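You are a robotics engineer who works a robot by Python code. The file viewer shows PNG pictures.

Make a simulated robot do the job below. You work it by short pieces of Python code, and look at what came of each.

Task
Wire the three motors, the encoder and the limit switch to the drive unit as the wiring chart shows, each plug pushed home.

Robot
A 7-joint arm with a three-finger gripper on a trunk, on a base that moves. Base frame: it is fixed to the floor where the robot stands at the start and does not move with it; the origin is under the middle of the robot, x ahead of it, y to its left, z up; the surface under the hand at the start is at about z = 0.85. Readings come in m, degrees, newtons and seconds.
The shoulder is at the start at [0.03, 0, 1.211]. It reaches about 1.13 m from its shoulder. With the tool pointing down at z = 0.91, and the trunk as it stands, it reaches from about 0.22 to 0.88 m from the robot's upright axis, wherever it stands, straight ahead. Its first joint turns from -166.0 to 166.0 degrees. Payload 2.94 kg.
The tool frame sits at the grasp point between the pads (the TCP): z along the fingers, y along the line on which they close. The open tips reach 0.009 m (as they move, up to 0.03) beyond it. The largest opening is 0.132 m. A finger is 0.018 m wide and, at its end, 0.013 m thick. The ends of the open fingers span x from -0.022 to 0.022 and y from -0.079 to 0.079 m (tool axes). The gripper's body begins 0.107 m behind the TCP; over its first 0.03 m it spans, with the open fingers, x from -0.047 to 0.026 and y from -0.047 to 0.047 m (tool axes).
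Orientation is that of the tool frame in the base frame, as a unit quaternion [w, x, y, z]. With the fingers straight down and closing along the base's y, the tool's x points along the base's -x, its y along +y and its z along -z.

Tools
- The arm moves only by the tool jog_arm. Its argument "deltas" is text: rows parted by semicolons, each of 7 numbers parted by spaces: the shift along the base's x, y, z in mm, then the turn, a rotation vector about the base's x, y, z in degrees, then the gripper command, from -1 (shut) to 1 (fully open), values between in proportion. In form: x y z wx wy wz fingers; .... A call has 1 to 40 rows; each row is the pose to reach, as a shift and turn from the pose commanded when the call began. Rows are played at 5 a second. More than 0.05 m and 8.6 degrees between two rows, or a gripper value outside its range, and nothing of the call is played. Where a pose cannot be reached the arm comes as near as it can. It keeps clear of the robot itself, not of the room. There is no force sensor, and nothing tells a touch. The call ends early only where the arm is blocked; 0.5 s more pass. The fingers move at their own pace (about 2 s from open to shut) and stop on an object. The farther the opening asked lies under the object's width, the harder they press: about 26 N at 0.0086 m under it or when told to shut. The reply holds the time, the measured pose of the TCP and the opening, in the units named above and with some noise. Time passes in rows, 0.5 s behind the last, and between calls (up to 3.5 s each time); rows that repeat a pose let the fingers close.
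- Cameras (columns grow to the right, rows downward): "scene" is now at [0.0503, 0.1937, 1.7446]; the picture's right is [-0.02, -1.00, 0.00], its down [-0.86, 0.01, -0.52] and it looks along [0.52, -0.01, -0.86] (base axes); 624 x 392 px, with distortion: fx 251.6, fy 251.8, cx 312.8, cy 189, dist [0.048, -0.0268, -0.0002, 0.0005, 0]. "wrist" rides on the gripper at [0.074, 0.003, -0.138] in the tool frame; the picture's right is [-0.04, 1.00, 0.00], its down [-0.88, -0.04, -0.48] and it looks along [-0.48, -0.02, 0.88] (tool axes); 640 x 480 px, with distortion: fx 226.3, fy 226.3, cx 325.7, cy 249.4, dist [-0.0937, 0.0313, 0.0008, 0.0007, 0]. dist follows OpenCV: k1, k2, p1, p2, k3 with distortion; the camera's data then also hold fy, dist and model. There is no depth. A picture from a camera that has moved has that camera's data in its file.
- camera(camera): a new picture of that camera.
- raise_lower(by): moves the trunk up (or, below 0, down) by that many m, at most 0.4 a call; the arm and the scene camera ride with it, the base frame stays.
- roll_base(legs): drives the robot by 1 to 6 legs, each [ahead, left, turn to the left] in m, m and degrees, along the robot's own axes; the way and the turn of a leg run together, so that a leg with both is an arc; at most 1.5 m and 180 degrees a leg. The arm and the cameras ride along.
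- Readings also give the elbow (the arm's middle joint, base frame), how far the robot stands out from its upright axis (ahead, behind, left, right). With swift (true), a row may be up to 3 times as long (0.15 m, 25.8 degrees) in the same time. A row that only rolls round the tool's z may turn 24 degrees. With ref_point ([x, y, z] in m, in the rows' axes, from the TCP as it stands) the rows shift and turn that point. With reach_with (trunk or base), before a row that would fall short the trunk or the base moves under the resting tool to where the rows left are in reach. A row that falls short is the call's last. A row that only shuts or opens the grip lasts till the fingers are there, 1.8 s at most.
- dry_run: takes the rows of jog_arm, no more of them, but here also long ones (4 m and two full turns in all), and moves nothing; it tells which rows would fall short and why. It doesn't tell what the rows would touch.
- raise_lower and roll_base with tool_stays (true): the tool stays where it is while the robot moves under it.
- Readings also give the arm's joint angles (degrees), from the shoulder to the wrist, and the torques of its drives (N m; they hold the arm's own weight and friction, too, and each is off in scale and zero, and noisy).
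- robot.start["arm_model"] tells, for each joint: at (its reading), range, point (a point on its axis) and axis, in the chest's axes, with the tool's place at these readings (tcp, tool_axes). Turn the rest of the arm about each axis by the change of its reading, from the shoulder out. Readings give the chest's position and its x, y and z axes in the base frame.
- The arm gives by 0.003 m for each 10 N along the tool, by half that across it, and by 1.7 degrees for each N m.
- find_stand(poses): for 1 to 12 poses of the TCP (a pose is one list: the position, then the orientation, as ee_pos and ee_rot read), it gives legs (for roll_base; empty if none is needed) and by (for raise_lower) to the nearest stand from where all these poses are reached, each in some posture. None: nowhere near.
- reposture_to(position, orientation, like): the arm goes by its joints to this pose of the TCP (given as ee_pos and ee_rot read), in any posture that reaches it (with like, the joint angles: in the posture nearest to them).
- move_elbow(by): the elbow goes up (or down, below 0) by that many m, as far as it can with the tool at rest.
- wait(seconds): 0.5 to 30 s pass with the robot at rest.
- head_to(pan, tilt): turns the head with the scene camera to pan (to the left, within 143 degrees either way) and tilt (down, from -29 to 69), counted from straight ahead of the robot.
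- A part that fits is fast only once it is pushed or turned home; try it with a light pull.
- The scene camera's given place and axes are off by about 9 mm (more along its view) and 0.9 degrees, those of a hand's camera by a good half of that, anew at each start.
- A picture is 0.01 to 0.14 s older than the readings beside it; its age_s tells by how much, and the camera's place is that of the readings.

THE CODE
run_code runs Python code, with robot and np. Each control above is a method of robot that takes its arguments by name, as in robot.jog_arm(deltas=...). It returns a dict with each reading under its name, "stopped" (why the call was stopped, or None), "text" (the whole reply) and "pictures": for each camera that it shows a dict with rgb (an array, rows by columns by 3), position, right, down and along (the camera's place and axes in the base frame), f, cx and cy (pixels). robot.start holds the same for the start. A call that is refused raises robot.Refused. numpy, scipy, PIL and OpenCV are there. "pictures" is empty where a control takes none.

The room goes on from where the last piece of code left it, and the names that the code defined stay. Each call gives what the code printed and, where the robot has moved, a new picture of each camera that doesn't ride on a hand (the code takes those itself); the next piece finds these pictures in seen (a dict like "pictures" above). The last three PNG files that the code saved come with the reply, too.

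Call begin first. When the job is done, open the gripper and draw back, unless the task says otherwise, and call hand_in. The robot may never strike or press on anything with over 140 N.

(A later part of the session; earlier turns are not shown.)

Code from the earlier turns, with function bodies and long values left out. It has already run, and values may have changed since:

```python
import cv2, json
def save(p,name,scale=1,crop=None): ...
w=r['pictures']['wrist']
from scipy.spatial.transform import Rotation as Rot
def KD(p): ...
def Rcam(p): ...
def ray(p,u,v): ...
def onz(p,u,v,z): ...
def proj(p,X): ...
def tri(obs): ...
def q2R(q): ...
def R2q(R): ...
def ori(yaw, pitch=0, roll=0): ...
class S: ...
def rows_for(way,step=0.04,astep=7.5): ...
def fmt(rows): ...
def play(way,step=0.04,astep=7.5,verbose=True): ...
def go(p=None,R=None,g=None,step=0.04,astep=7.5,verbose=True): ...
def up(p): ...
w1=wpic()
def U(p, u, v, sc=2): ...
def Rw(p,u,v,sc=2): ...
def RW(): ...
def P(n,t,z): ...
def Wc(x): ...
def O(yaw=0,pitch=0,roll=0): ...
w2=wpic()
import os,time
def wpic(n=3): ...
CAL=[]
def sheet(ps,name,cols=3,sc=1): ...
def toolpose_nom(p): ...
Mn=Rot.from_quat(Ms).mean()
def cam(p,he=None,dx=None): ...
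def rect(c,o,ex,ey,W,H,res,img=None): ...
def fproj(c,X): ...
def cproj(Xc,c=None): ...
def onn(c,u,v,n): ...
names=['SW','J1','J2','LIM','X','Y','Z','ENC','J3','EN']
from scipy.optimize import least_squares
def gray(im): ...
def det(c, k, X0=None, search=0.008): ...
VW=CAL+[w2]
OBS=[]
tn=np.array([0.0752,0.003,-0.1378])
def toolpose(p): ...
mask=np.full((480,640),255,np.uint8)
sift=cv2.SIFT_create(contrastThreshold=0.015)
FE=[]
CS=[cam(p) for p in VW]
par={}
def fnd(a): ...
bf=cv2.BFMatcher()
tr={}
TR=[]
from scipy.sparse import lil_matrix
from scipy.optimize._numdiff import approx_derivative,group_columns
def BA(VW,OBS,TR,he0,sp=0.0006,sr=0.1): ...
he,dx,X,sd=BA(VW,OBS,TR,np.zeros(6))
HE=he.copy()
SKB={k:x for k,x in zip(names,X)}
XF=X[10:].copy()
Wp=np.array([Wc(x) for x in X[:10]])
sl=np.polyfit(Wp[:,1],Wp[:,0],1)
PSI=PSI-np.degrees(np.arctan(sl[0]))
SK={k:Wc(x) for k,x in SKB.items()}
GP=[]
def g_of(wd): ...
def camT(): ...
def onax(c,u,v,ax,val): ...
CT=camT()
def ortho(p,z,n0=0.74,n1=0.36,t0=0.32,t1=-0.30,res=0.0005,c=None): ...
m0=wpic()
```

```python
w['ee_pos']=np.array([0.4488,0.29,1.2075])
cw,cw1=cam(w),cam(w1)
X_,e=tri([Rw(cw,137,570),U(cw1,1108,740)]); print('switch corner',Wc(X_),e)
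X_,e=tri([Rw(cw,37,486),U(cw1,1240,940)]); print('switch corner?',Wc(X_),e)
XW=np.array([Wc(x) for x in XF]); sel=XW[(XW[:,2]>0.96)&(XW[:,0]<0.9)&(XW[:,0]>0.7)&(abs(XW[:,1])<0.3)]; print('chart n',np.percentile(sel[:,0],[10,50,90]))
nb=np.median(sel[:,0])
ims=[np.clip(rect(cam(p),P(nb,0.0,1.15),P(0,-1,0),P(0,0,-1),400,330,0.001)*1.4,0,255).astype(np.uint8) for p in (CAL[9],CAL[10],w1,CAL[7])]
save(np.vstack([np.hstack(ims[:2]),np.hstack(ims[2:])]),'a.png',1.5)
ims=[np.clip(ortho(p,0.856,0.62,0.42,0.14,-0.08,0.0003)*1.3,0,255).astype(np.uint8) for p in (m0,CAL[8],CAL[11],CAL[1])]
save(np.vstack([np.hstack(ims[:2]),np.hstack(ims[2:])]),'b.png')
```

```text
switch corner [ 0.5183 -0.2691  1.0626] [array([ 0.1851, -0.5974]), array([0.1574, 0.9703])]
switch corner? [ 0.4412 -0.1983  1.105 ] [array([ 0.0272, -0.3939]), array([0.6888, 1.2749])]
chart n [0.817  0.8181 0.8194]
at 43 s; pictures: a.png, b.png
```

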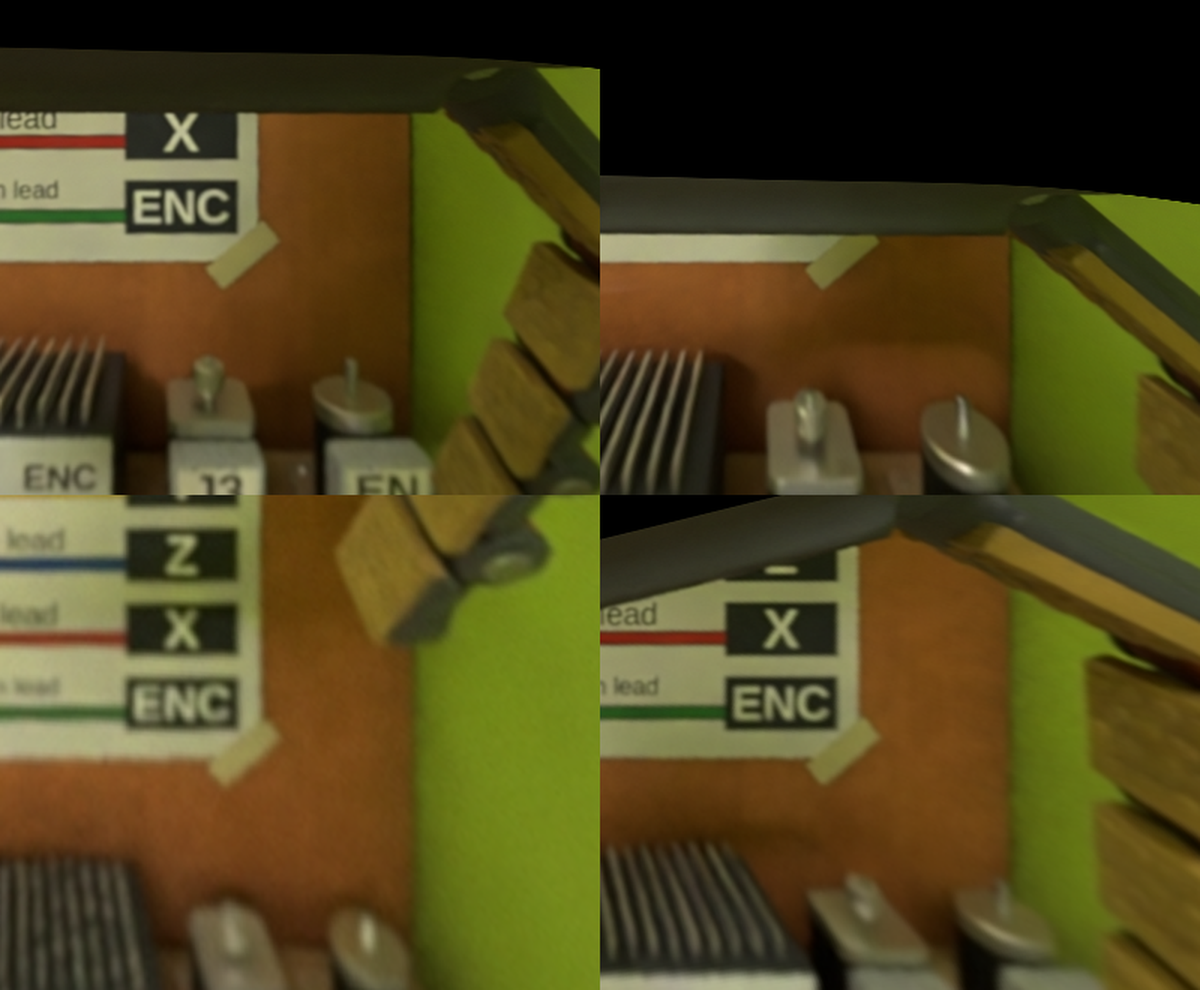

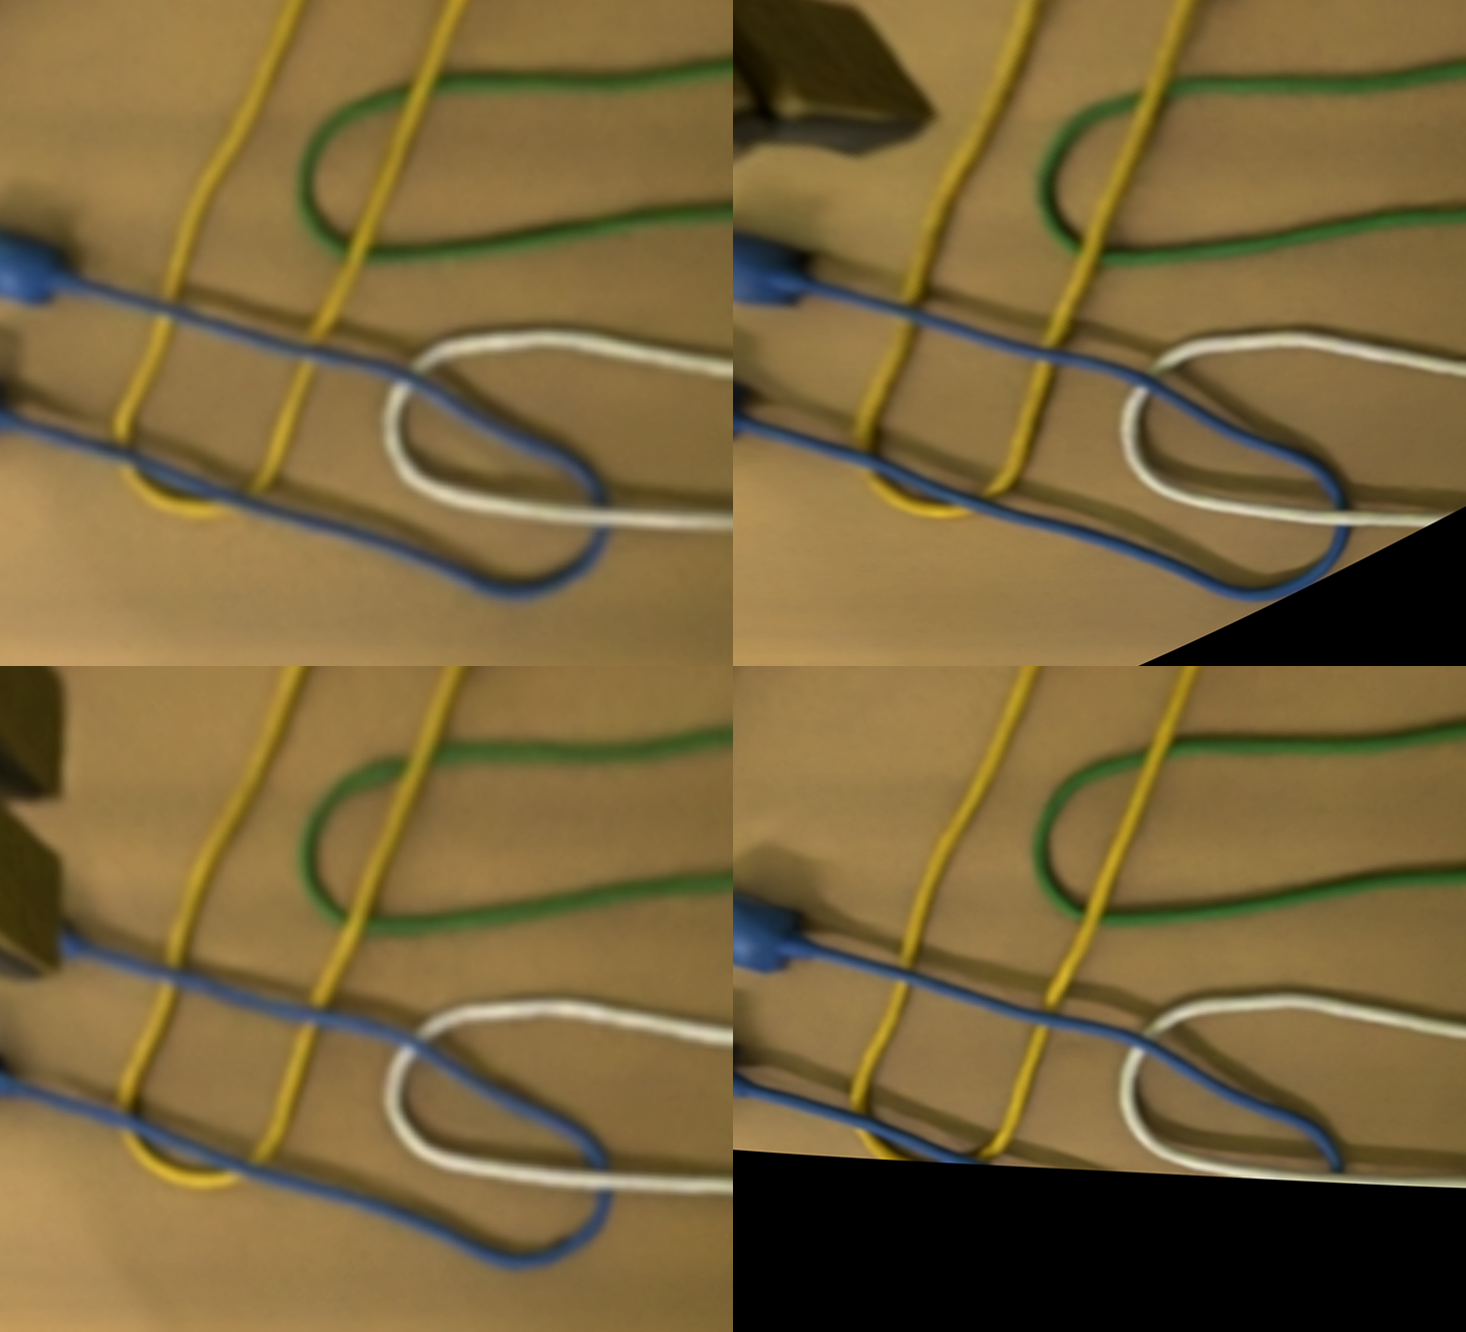

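```python
def safe(way,**k):
    t=robot.dry_run(deltas=fmt(rows_for(way)[:40]))['text']
    if 'every row' not in t: print('DRY',t); raise SystemExit
    r=play(way,**k); print('  q',r['joint angles'],'elbow',Wc(r['elbow']))
    if r['stopped']: raise SystemExit
    return r
GV=[]
for v in [(0.585,-0.12,0.95,0,0,0),(0.60,-0.14,0.90,0,0,0),(0.62,-0.14,0.91,0,35,0),(0.585,-0.13,0.93,-45,0,0),(0.585,-0.15,0.90,-85,0,0),(0.585,-0.17,0.93,-85,-15,0)]:
    safe([(P(*v[:3]),O(*v[3:]),1)]); GV.append(wpic())
sheet(GV,'a.png')
def zoom(p,X,rad=40,sc=8,gain=1.3):
    uv=fproj(cam(p),X)[0]; u,v=int(round(uv[0])),int(round(uv[1]))
    im=cv2.getRectSubPix(p['f32'],(2*rad+1,2*rad+1),(u,v))[::-1,::-1]
    return np.clip(cv2.resize(im,None,fx=sc,fy=sc,interpolation=cv2.INTER_CUBIC)*gain,0,255).astype(np.uint8)
def grid(ims,cols):
    ims=list(ims)
    while len(ims)%cols: ims.append(np.zeros_like(ims[0]))
    return np.vstack([np.hstack(ims[i:i+cols]) for i in range(0,len(ims),cols)])
save(grid([zoom(p,P(0.585,-0.15,0.858),62,5,1.8) for p in GV],3),'b.png')
```

```text
t 44.5 pos [0.5953, 0.0346, 0.9531] err mm [-0.7 -3.7  3.1] rot err [-0.13  0.1   0.02] w 0.1321
  q [-3.5, 23.7, 24.4, 95.9, -0.1, 35.8, -11.7] elbow [ 0.3095 -0.0688  1.5351]
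t 45.8 pos [0.6159, 0.0219, 0.9037] err mm [ 0.2 -1.1  3.7] rot err [-0.14  0.21  0.02] w 0.1321
  q [-2.2, 29.8, 25.5, 91.6, -0.2, 32.8, -12.9] elbow [ 0.34   -0.0817  1.4983]
t 47.8 pos [0.6359, 0.0266, 0.9109] err mm [ 0.9 -1.6  0.9] rot err [-0.17 -0.14 -0.15] w 0.1321
  q [1.8, -14.1, 86.4, 70.6, 72.9, 10.2, -86.9] elbow [ 0.1918 -0.0576  1.4395]
t 51.0 pos [0.5984, 0.0277, 0.9302] err mm [-0.2 -1.   0.2] rot err [0.03 0.11 0.07] w 0.1321
  q [-2.6, 42.9, -12.0, 116.1, 0.3, 32.8, 32.2] elbow [ 0.3246 -0.0683  1.527 ]
t 53.1 pos [0.6045, 0.0086, 0.9009] err mm [ 0.6 -0.8  0.9] rot err [ 0.03 -0.16 -0.16] w 0.1321
  q [-0.8, 45.1, -9.7, 114.1, -0.1, 29.9, 70.8] elbow [ 0.3426 -0.0908  1.5082]
t 54.5 pos [0.6093, -0.0094, 0.9297] err mm [ 0.2  0.5 -0.3] rot err [-0.28 -0.12  0.26] w 0.1321
  q [7.2, 46.4, -11.0, 108.7, 18.9, 44.0, 47.8] elbow [ 0.3282 -0.1315  1.503 ]
at 55 s; pictures: scene, a.png, b.png
```

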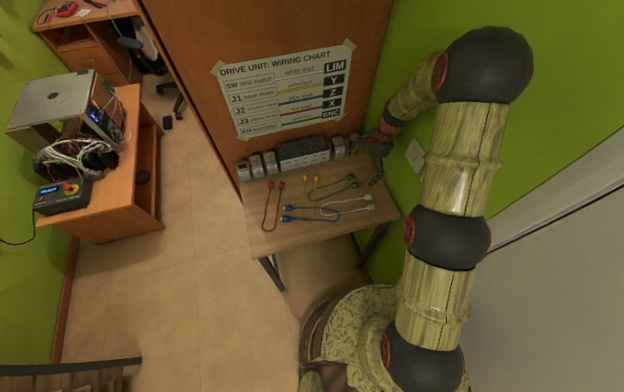

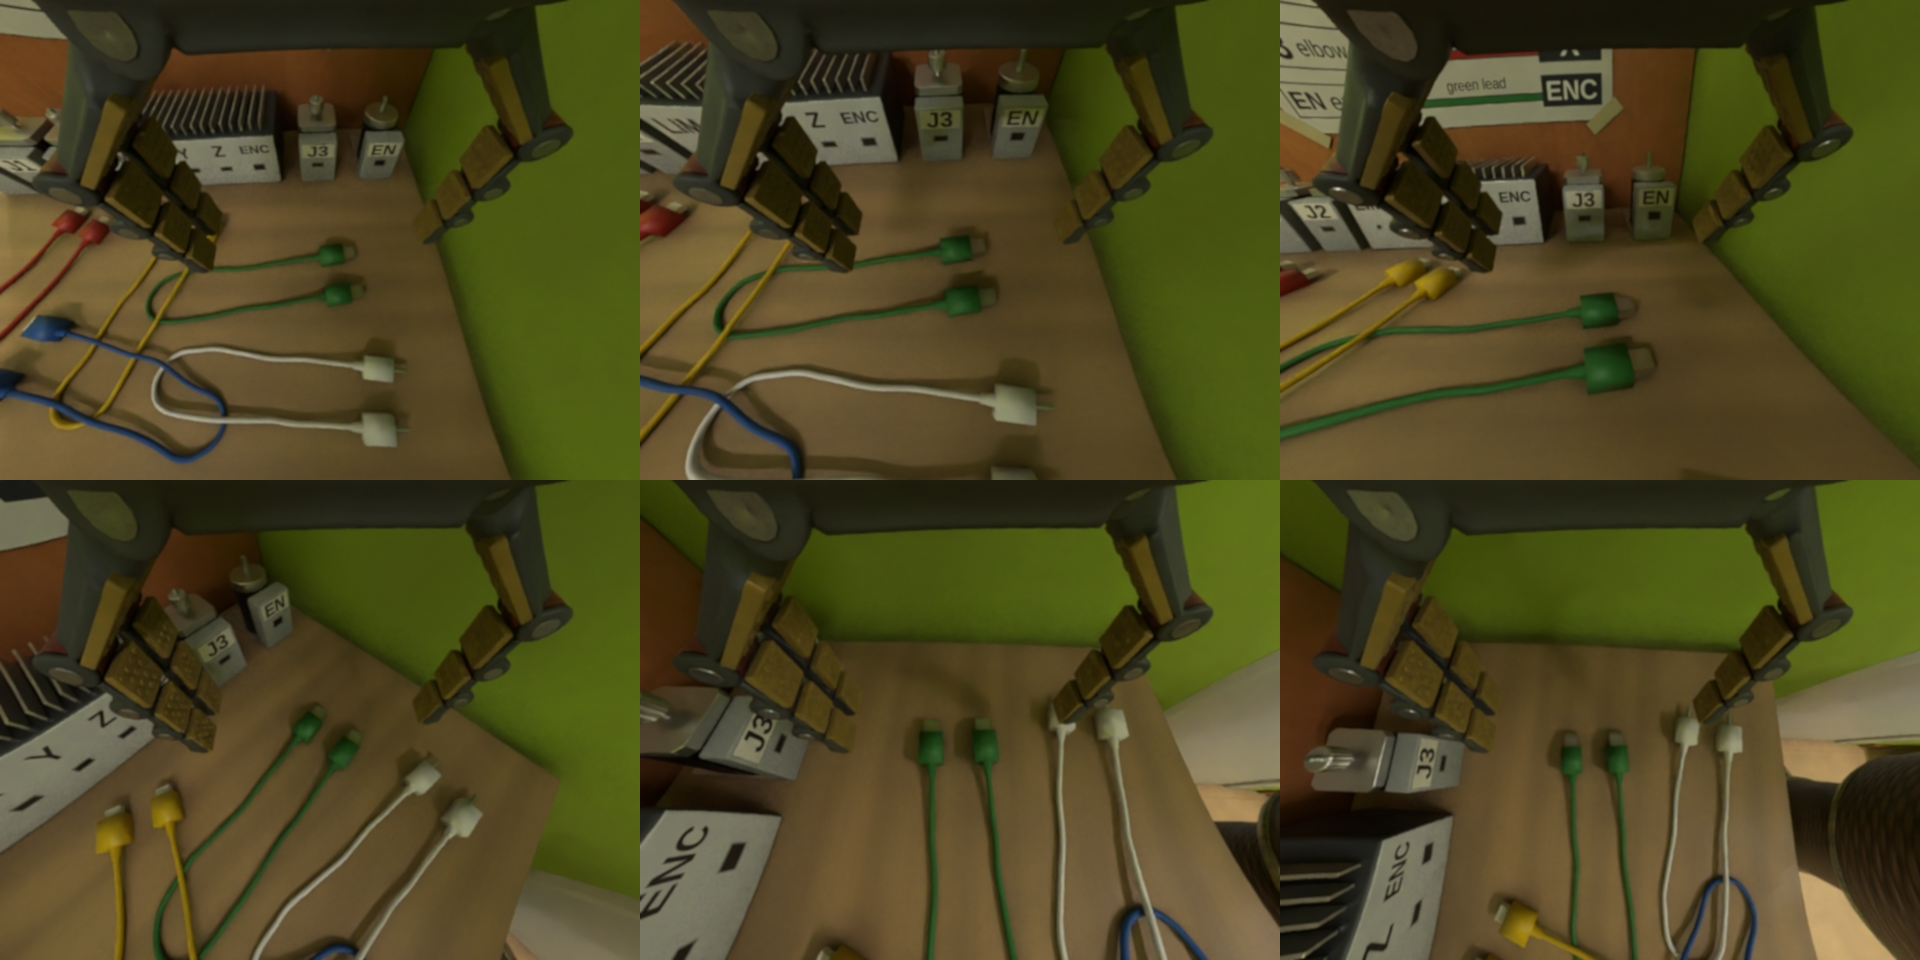

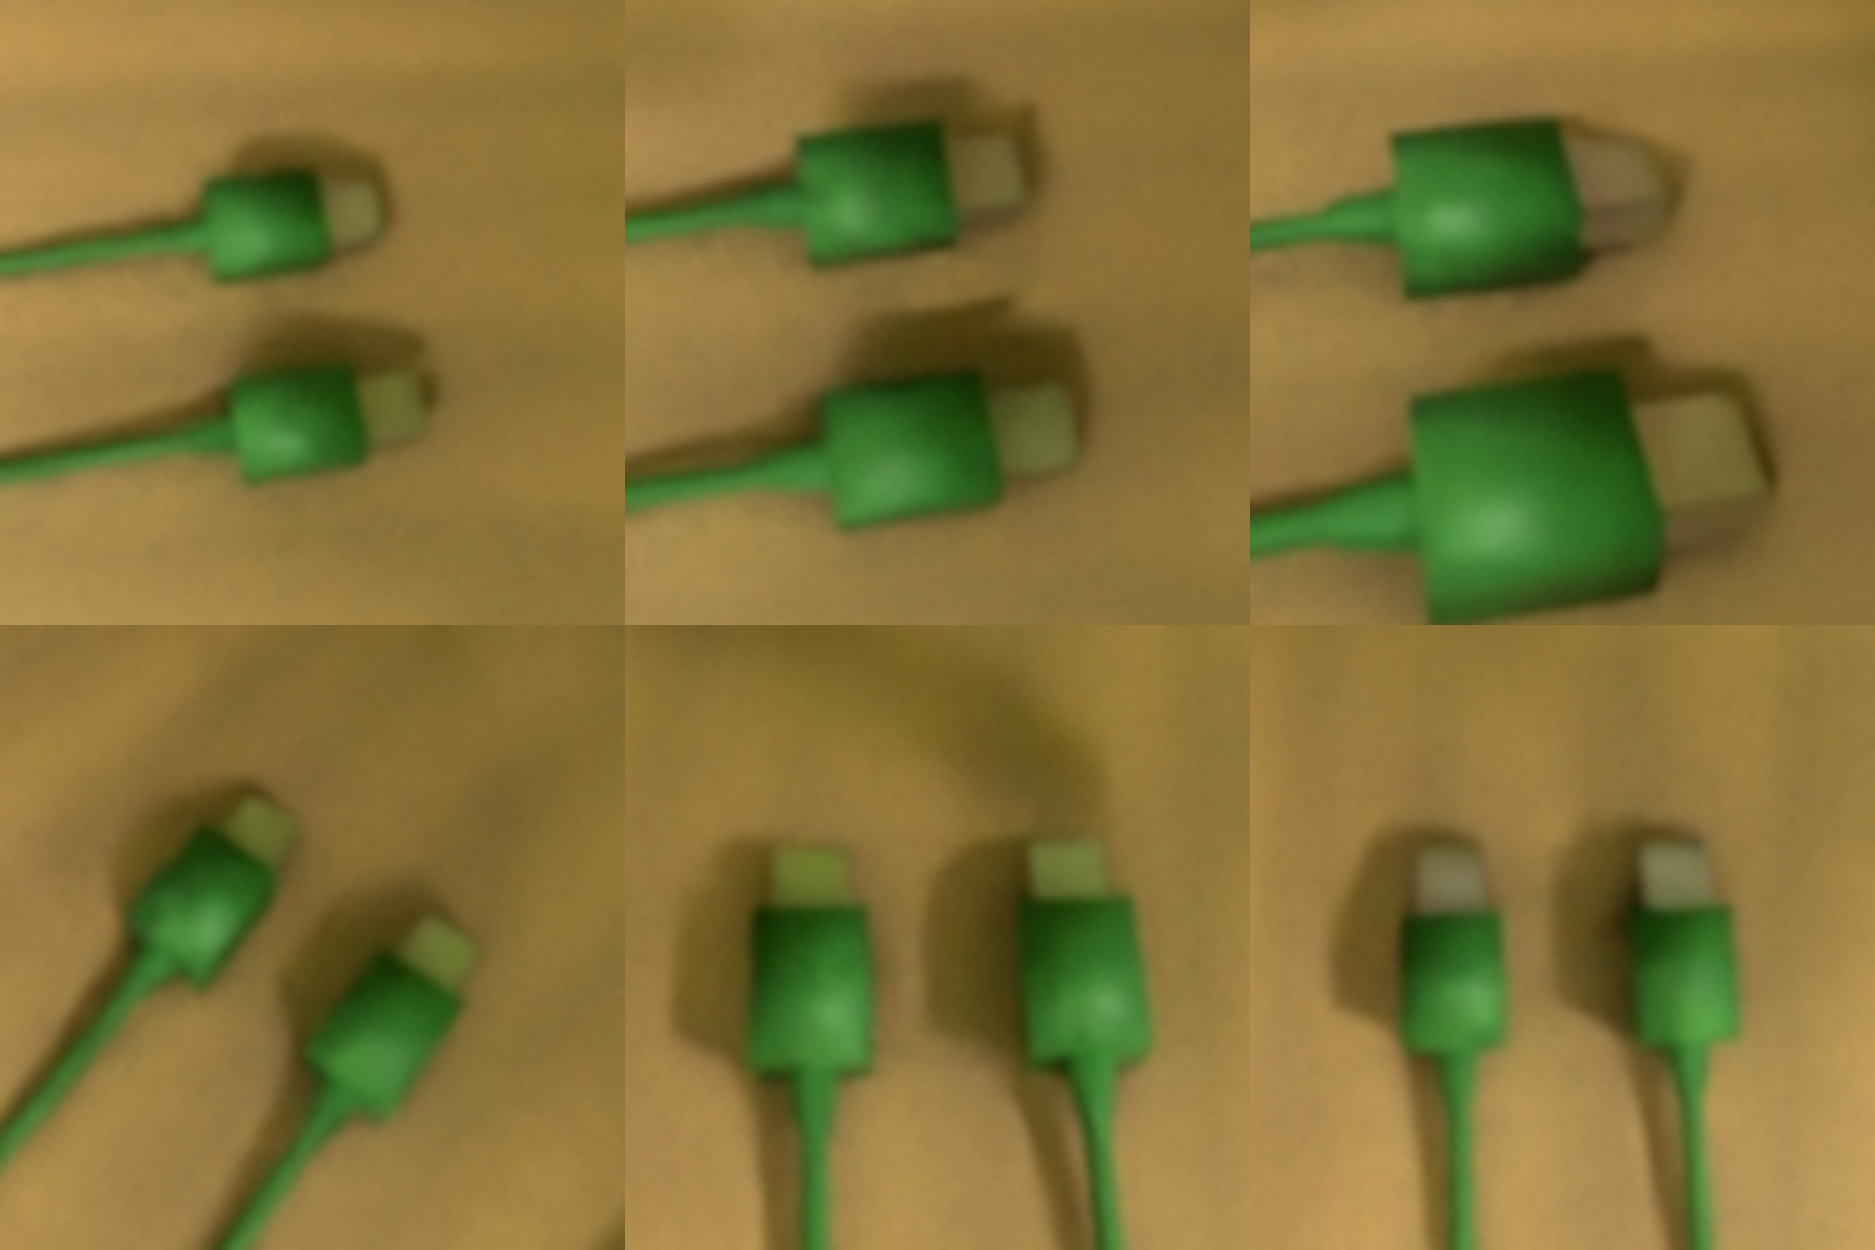

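```python
print(S.last['text']); s_close=seen['scene']
AM=robot.start['arm_model']
def fk(q,r=None):
    r=r or S.last
    Rr=Rot.identity(); t=np.zeros(3); pts=[];axs=[]
    for i in range(7):
        a=np.array(AM['axis'][i]);a/=np.linalg.norm(a); p=np.array(AM['point'][i]); pts.append(Rr.apply(p)+t); axs.append(Rr.apply(a))
        Ri=Rot.from_rotvec(a*np.radians(q[i]-AM['at'][i])); t=Rr.apply(p-Ri.apply(p))+t; Rr=Rr*Ri
    pts.append(Rr.apply(AM['tcp'])+t)
    C=np.array(r['chest axes']).T; c=np.array(r['chest position'])
    return np.array(pts)@C.T+c,np.array(axs)@C.T
pts,axs=fk(S.last['joint angles']); print(np.array([Wc(x) for x in pts])); print(Wc(axs))
im=cv2.resize(s_close['rgb'],None,fx=4,fy=4,interpolation=cv2.INTER_CUBIC)
for x in pts[2:]:
    u,v=(proj(s_close,x)[0]+.5)*4; cv2.circle(im,(int(u),int(v)),5,(255,255,255),-1)
    for rr in (0.04,):
        cv2.circle(im,(int(u),int(v)),int(4*251.6*rr/((x-s_close['position'])@s_close['along'])),(0,255,255),1)
save(im[0:1000,1200:2300],'a.png')
safe([(P(0.585,-0.13,0.93),O(-85,0),1)]); print(S.last['joint torques'])
```

```text
time_s: 55.0
ee_pos: [0.6093, -0.0093, 0.9298]
ee_rot: [-0.105, 0.565, 0.815, 0.073]
gripper_width: 0.1321
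joint angles: [7.2, 46.4, -11.0, 108.7, 18.9, 44.0, 47.7]
joint torques: [5.88, -40.44, -19.02, -8.96, 0.51, 0.23, 0.05]
elbow: [0.3514, -0.0418, 1.5044]
trunk travel left (down, up): [-0.256, 0.284]
robot x, y, heading: [-0.0017, -0.0018, 0.0]
stands out: [0.705, 0.27, 0.274, 0.27]
chest position: [0.0061, 0.0026, 1.1915]
chest axes: [[1.0, 0.0001, -0.0052], [-0.0001, 1.0, -0.0018], [0.0052, 0.0018, 1.0]]
head pan, tilt: [-0.9, 58.8]
[[ 0.0306 -0.009   1.0146]
 [ 0.0309 -0.0092  1.1926]
 [ 0.1807 -0.0713  1.3464]
 [ 0.332  -0.134   1.5042]
 [ 0.4346 -0.1763  1.4214]
 [ 0.5863 -0.2388  1.1936]
 [ 0.585  -0.2212  1.1259]
 [ 0.5815 -0.1714  0.9343]]
[[-0.0017  0.0015 -1.    ]
 [ 0.3821  0.9241  0.0008]
 [ 0.3821  0.9241  0.0008]
 [ 0.3821  0.9241  0.0008]
 [ 0.5405 -0.2228 -0.8113]
 [ 0.6043  0.7737  0.1901]
 [-0.0179  0.2518 -0.9676]]
t 55.9 pos [0.5989, 0.0286, 0.9312] err mm [ 0.3 -0.1  1.2] rot err [-0.2  -0.28 -0.32] w 0.1321
  q [-2.7, 41.6, -9.5, 114.9, -0.1, 32.4, 72.7] elbow [ 0.323  -0.0738  1.5259]
[1.61, -38.48, -17.93, -8.32, 0.15, -0.18, 0.05]
at 56 s; pictures: scene, a.png
```

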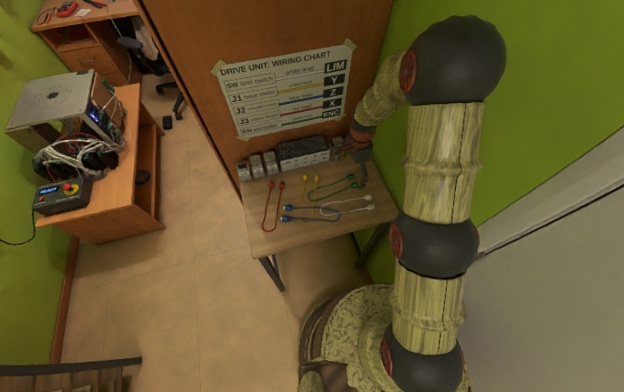

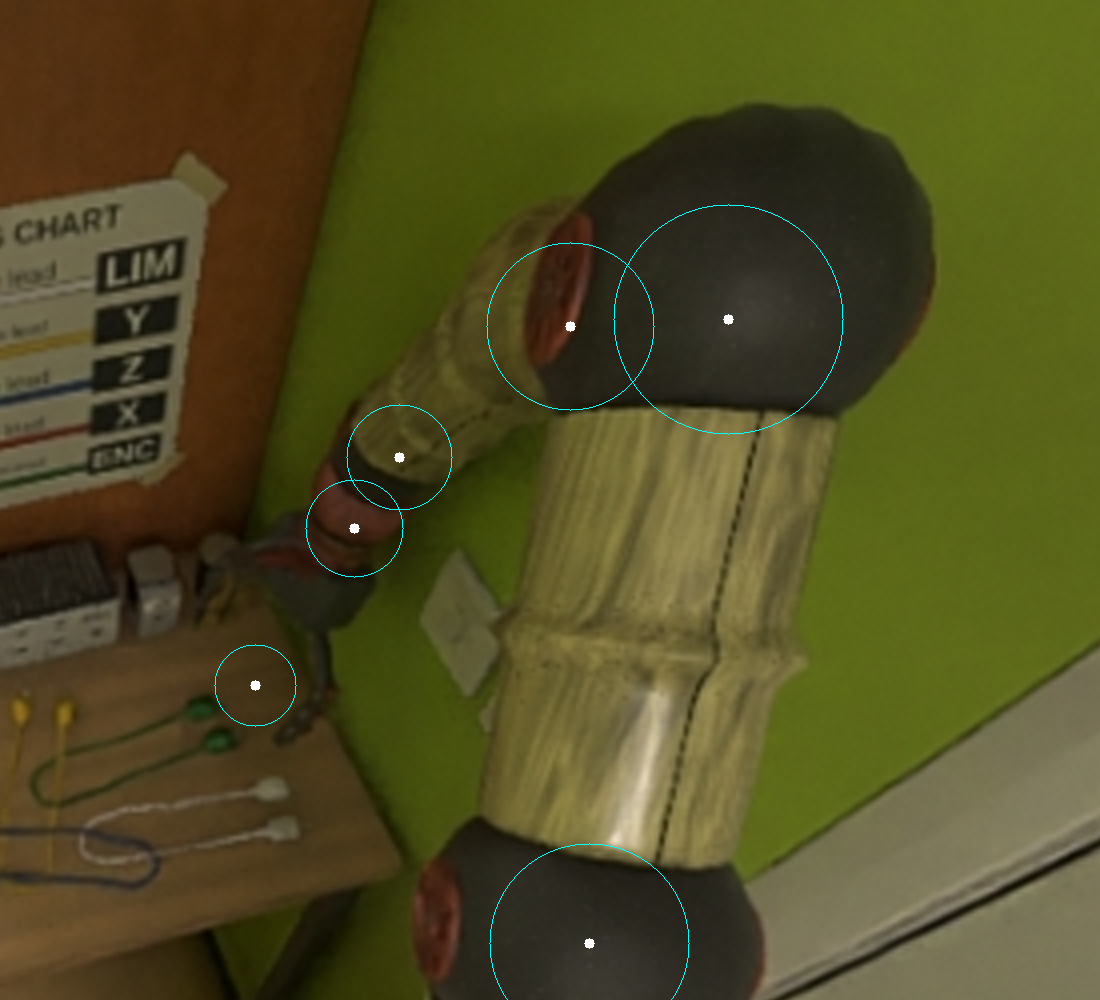

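```python
from scipy.spatial import ConvexHull
from scipy.special import ndtr
SG=np.array([[i,j,k] for i in (0,1) for j in (-1,1) for k in (-1,1)],float)
def boxes(d):  # d = L,W,H,l,w,h in m
    B=SG*[d[0],d[1]/2,d[2]/2]-[d[0],0,0]; T=SG*[d[3],d[4]/2,d[5]/2]; return B,T
def pin(d):
    a=np.linspace(0,2*np.pi,12,endpoint=False); return np.array([[x,d[4]/2*np.cos(t),d[4]/2*np.sin(t)] for x in (0,d[3]) for t in a])
def hull2(q): return q[ConvexHull(q).vertices]
def sdist(poly,uv):
    e=np.roll(poly,-1,0)-poly; n=np.stack([-e[:,1],e[:,0]],1); n/=np.linalg.norm(n,axis=1,keepdims=True)+1e-12
    return (uv@n.T-(poly*n).sum(1)).min(-1)
def polys(c,pos,R,d,rnd=False):
    B,T=boxes(d); f=lambda X:fproj(c,R.apply(X)+pos)
    cp=R.inv().apply(c['position']-pos)
    body=hull2(f(B))
    if rnd: tips=[hull2(f(pin(d)))]
    else:
        Tq=f(T); tips=[hull2(Tq),hull2(Tq[SG[:,2]>0])]
    return body,tips,cp[0]>0
class View:
    def __init__(s,c,pos,R,d,rnd=False,band=3.5,excl=None,lum=0.3,sig=1.15,bg=None):
        s.c=c; s.rnd=rnd; s.sig=sig
        body,tips,fr=polys(c,pos,R,d,rnd); al=np.vstack([body,tips[0]])
        lo=np.maximum(np.floor(al.min(0)-band-4),0).astype(int); hi=np.minimum(np.ceil(al.max(0)+band+4),[639,479]).astype(int); s.lo,s.hi=lo,hi
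        uu,vv=np.meshgrid(np.arange(lo[0],hi[0]+1),np.arange(lo[1],hi[1]+1)); s.uv=np.stack([uu,vv],-1).astype(float)
        db=sdist(body,s.uv); dt=sdist(tips[0],s.uv)
        m=(np.abs(db)<band)|((dt>-band)&(db<band))
        cab=hull2(fproj(c,R.apply(SG*[0.03,.004,.004]+[-d[0]-0.03,0,0])+pos)); m&=sdist(cab,s.uv)<-2
        if excl is not None: m&=~excl[vv,uu]
        s.m=m; I=c['f32'][vv,uu]
        t=np.median(I[(db<-band+1)&(dt<-band+1)],0) if bg is None else np.array(bg,float); t=t/np.linalg.norm(t)
        e1=np.cross(t,[0,0,1]);e1/=np.linalg.norm(e1); e2=np.cross(t,e1)
        s.Y=I[m]@np.array([t*lum,e1,e2]).T; s.I=I
        q=s.uv[m]; s.q=q
        def rb(sp,keep):
            g=np.array([[a,b] for a in np.arange(lo[0],hi[0]+sp,sp) for b in np.arange(lo[1],hi[1]+sp,sp)])
            Bm=np.exp(-((q[:,None]-g)**2).sum(-1)/(2*(sp*.8)**2)); Bm=Bm[:,Bm[keep].max(0)>.3] if keep.any() else Bm[:,:0]
            return np.c_[np.full(len(q),30.),Bm]
        s.Bg=rb(11,(db[m]<0)&(dt[m]<0)); s.Bb=rb(11,db[m]>0)
        z=(q-tips[0].mean(0))/15; s.Bt=np.c_[np.full(len(q),30.),z]
    def res(s,pos,R,d,off=(0,0)):
        body,tips,fr=polys(s.c,pos,R,d,s.rnd); uv=s.uv-off
        cv_=lambda p:ndtr(sdist(p,uv)/0.55)
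        b=cv_(body); t=cv_(tips[0]); tt=np.minimum(cv_(tips[1]),t) if len(tips)>1 else t
        if fr: b=np.minimum(b,1-t)
        else: t=np.minimum(t,1-b); tt=np.minimum(tt,t)
        sg=np.sqrt(s.sig**2-.55**2); bl=lambda a:cv2.GaussianBlur(a,(9,9),sg)[s.m][:,None]
        b,t,tt=bl(b),bl(t),bl(tt)
        A=np.c_[(1-b-t)*s.Bg,b*s.Bb,tt*s.Bt,(t-tt)*3,t*0]
        if len(tips)>1: A[:,-2:]=np.c_[(t-tt)*.5,(t-tt)*0]; A[:,s.Bg.shape[1]+s.Bb.shape[1]]=t[:,0]*30
        co=np.linalg.solve(A.T@A+0.05*np.eye(A.shape[1]),A.T@s.Y)
        return (A@co-s.Y).ravel()
def Rplug(yaw,pitch=0,roll=0): return Rot.from_euler('ZYX',[PSI+yaw,-pitch,roll],degrees=True)
def overlay(c,pos,R,d,rnd=False,rad=32,sc=8,gain=1.6,off=(0,0),extra=()):
    B,T=boxes(d); f=lambda X:fproj(c,R.apply(X)+pos)+off
    u,v=np.round(f(np.array([[-0.005,0,0]]))[0]).astype(int)
    im=cv2.getRectSubPix(c['f32'],(2*rad+1,2*rad+1),(int(u),int(v)))[::-1,::-1]
    im=np.ascontiguousarray(np.clip(cv2.resize(im,None,fx=sc,fy=sc,interpolation=cv2.INTER_CUBIC)*gain,0,255).astype(np.uint8))
    tp=lambda q:np.round(((np.array([u,v])-q+rad+.5)*sc-.5)*16).astype(np.int32)
    body,tips,fr=polys(c,pos,R,d,rnd)
    for pl,col in [(body+off,(255,0,255))]+[(tips[-1]+off,(0,255,255))]+list(extra): cv2.polylines(im,[tp(pl)],True,col,1,cv2.LINE_AA,4)
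    return im
def fit_table(pics,x0,d0,free_d=False,rnd=False,free=(0,1,2,3),show='f.png',masks=None,prior_off=0.7,iters=(5,3.5,3.5)):
    # x = n,t,z (mm), yaw,pitch,roll (deg)
    x=np.array(x0,float); d=np.array(d0,float); cs=[p['cam'] if 'cam' in p else cam(p) for p in pics]; nv=len(cs); free=list(free); off=np.zeros((nv,2))
    for band in iters:
        vs=[View(c,P(*x[:3]/1e3),Rplug(*x[3:]),d/1e3,rnd,band,excl=None if masks is None else masks[i]) for i,c in enumerate(cs)]
        def un(z):
            xx=x.copy(); xx[free]+=z[:len(free)]; k=len(free); dd=d+(z[k:k+6] if free_d else 0); return xx,dd,off+z[-2*nv:].reshape(-1,2)
        def f(z):
            xx,dd,oo=un(z)
            return np.concatenate([v.res(P(*xx[:3]/1e3),Rplug(*xx[3:]),dd/1e3,o)/3 for v,o in zip(vs,oo)]+[oo.ravel()/prior_off*1.5,(dd-d0)/3,(xx-x0)/[30,30,5,30,10,10]])
        n=len(free)+6*free_d+2*nv
        sol=least_squares(f,np.zeros(n),jac=lambda z:approx_derivative(f,z,method='2-point',abs_step=0.02),loss='soft_l1',max_nfev=15,xtol=1e-3)
        x,d,off=un(sol.x)
    print('pose',np.round(x,2),'dims',np.round(d,2),'rms',round(np.sqrt(np.mean(sol.fun**2))*3,2),'off',np.round(off,2).tolist())
    if show: save(grid([overlay(c,P(*x[:3]/1e3),Rplug(*x[3:]),d/1e3,rnd,off=o) for c,o in zip(cs,off)],min(3,nv)),show)
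    return x,d
c=cam(GV[4]); 
for uv in [(931-640,735-480),(984-640,733-480),(931-640,765-480),(988-640,762-480)]: print(Wc(onz(*U(c,*uv,1),0.862)))
```

```text
[ 0.6048 -0.1494  0.862 ]
[ 0.5632 -0.1528  0.862 ]
[ 0.6027 -0.1256  0.862 ]
[ 0.5606 -0.1296  0.862 ]
at 56 s; pictures: none, as the robot has not moved
```

```python
t0=time.time()
xg1,dg1=fit_table(GV,[604.8,-149,858,-85,0,0],[22,16,14,13,11.7,8],True,free=(0,1,2,3,4,5),show='a.png')
xg2,dg2=fit_table(GV,[563.2,-152.5,858,-84,0,0],[22,16,14,13,11.7,8],True,free=(0,1,2,3,4,5),show='b.png')
print(time.time()-t0)
```

```text
pose [ 606.3  -153.02  856.21  -84.34   -0.52    2.23] dims [23.86 17.76 13.24 11.12 11.15  8.97] rms 0.67 off [[-0.64, -0.04], [-0.31, 0.94], [0.02, -0.14], [0.19, 0.5], [-0.42, -0.64], [0.02, -0.35]]
pose [ 563.97 -156.04  856.84  -84.25    0.38   -0.69] dims [23.82 17.58 13.45 11.52 11.49  6.63] rms 0.6 off [[-0.63, 0.13], [-0.43, 1.36], [0.05, -0.02], [0.3, 0.9], [-0.49, -0.49], [-0.0, -0.47]]
18.50041437149048
at 56 s; pictures: a.png, b.png
```

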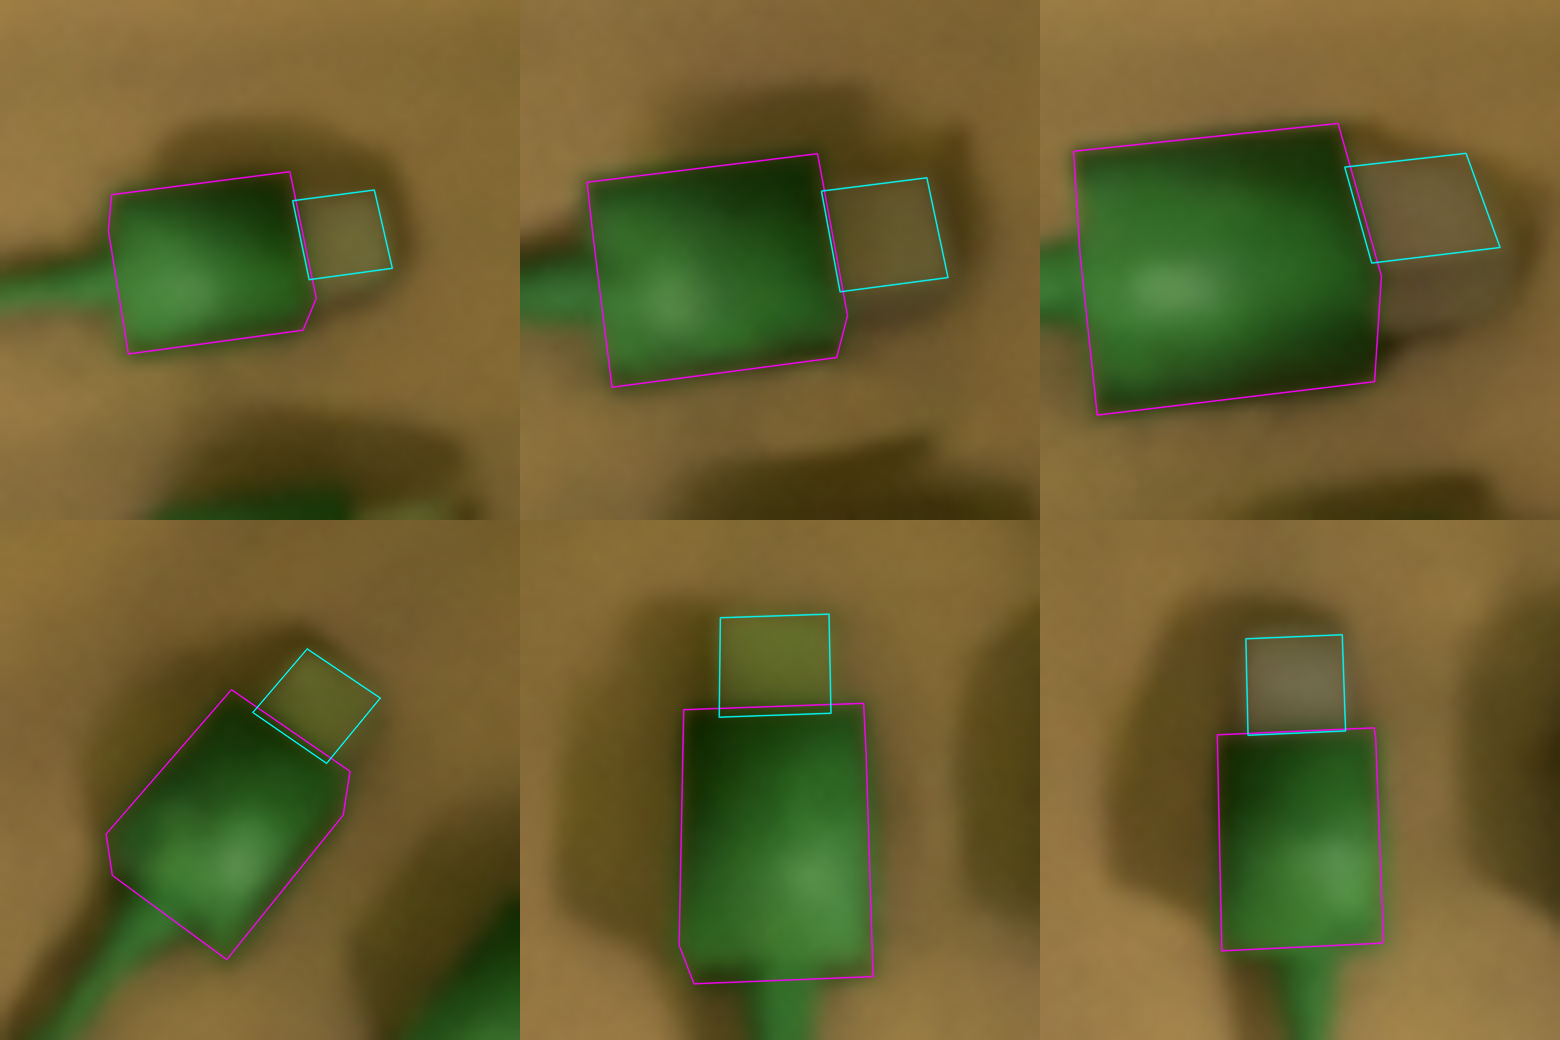

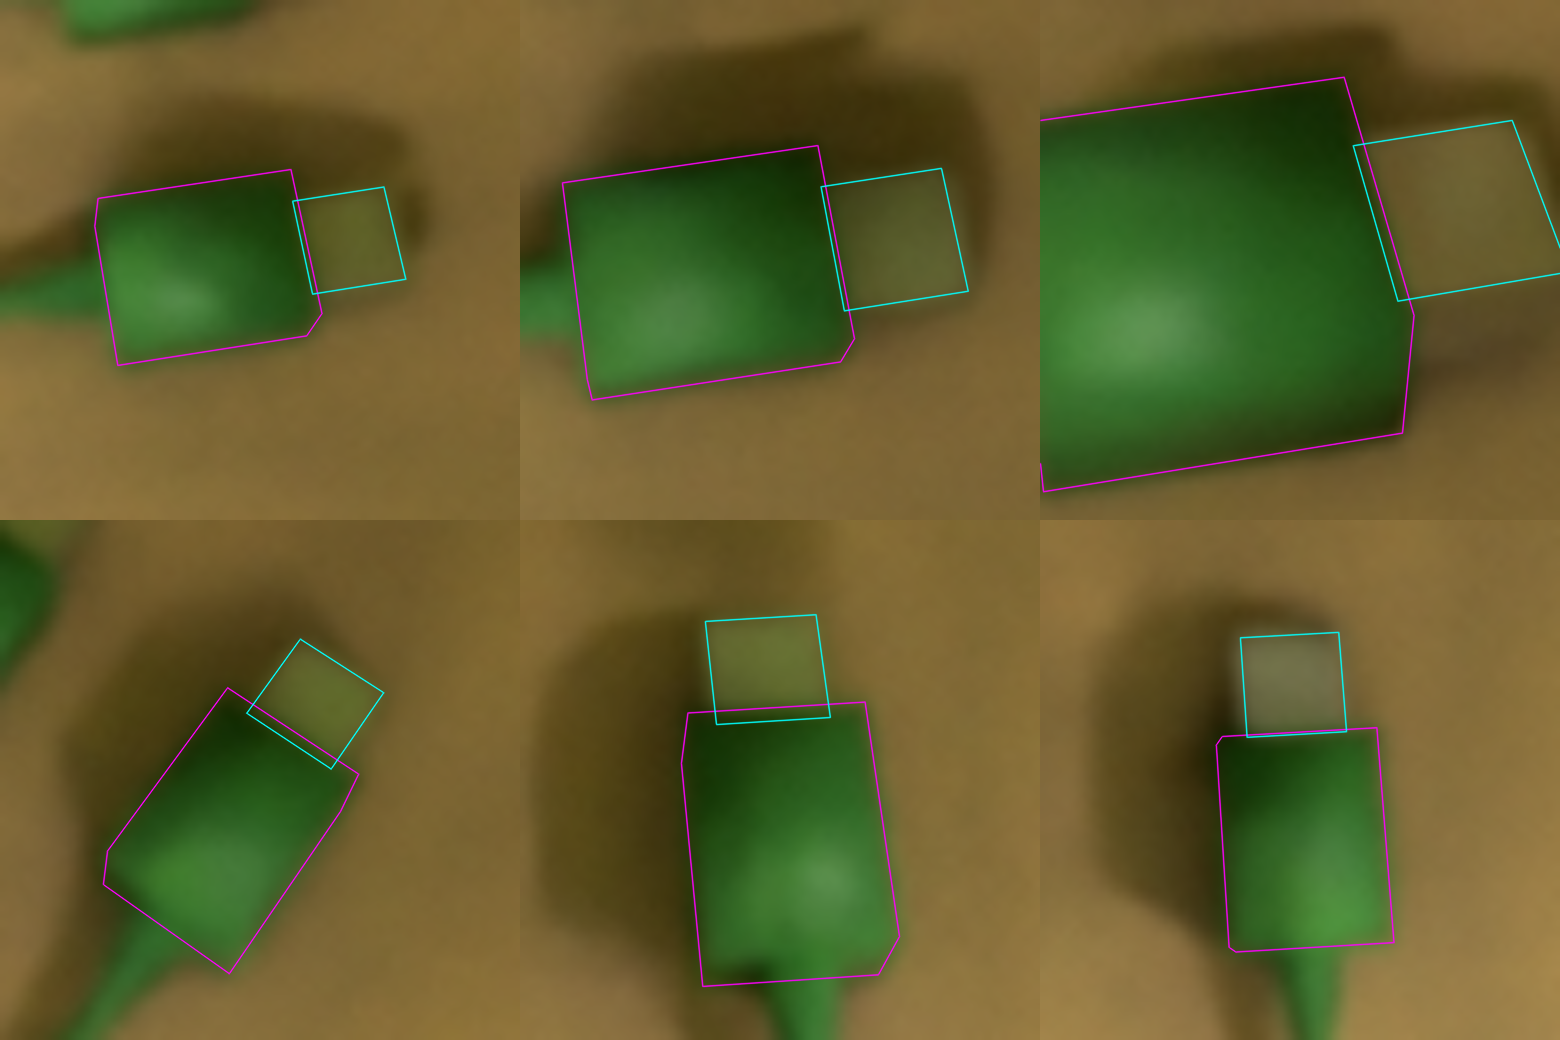

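```python
def visible(p,X,m=14):
    c=cam(p); uv=fproj(c,X)[0]
    if (X-c['position'])@c['along']<0.03 or not(m<uv[0]<640-m and m<uv[1]<480-m): return False
    u,v=uv.astype(int); return mask[v-m:v+m+1,u-m:u+m+1].min()>0
def best(X,pool,k=6):
    ps=[p for p in pool if visible(p,X)]; ps.sort(key=lambda p:np.linalg.norm(p['position']-X)); return ps[:k]
pool=CAL+GV[:5]+[w2]
xy2,dy=fit_table(best(P(.655,-.012,.857),pool),[654,-11,857,-15,0,0],[24,18,14,12,12,4.5],True,free=(0,1,2,3),show='a.png')
xr2,dr=fit_table(best(P(.655,.132,.857),pool),[657,133,857,-15,0,0],[24,18,14,12,12,4.5],True,free=(0,1,2,3),show='b.png')
xw1,dw=fit_table(best(P(.495,-.185,.857),pool),[495,-186,857,-97,0,0],[26,18,14,12,3.5,3.5],True,rnd=True,free=(0,1,2,3),show='c.png')
```

```text
pose [652.3   -9.17 857.03 -21.14   0.     0.  ] dims [23.41 17.7  13.83  7.8  11.6   4.09] rms 0.92 off [[0.35, -0.27], [-0.27, -0.14], [-0.44, -0.39], [-0.87, 0.59], [-0.25, 0.06], [-0.1, -0.0]]
pose [655.98 132.86 858.4  -21.87   0.     0.  ] dims [23.33 17.35 13.39  7.89 12.02  4.59] rms 0.92 off [[-0.34, -0.11], [-0.32, 0.15], [0.37, -0.32], [0.36, 1.07], [-0.52, -0.33], [-0.09, -0.31]]
pose [ 495.83 -184.58  858.31  -99.53    0.      0.  ] dims [23.86 18.07 13.18 12.58  2.82  3.5 ] rms 0.8 off [[-0.4, 0.08], [-0.11, -0.4], [-0.73, -1.38], [0.05, -1.2], [0.05, 1.05], [0.02, 0.35]]
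at 56 s; pictures: a.png, b.png, c.png
```

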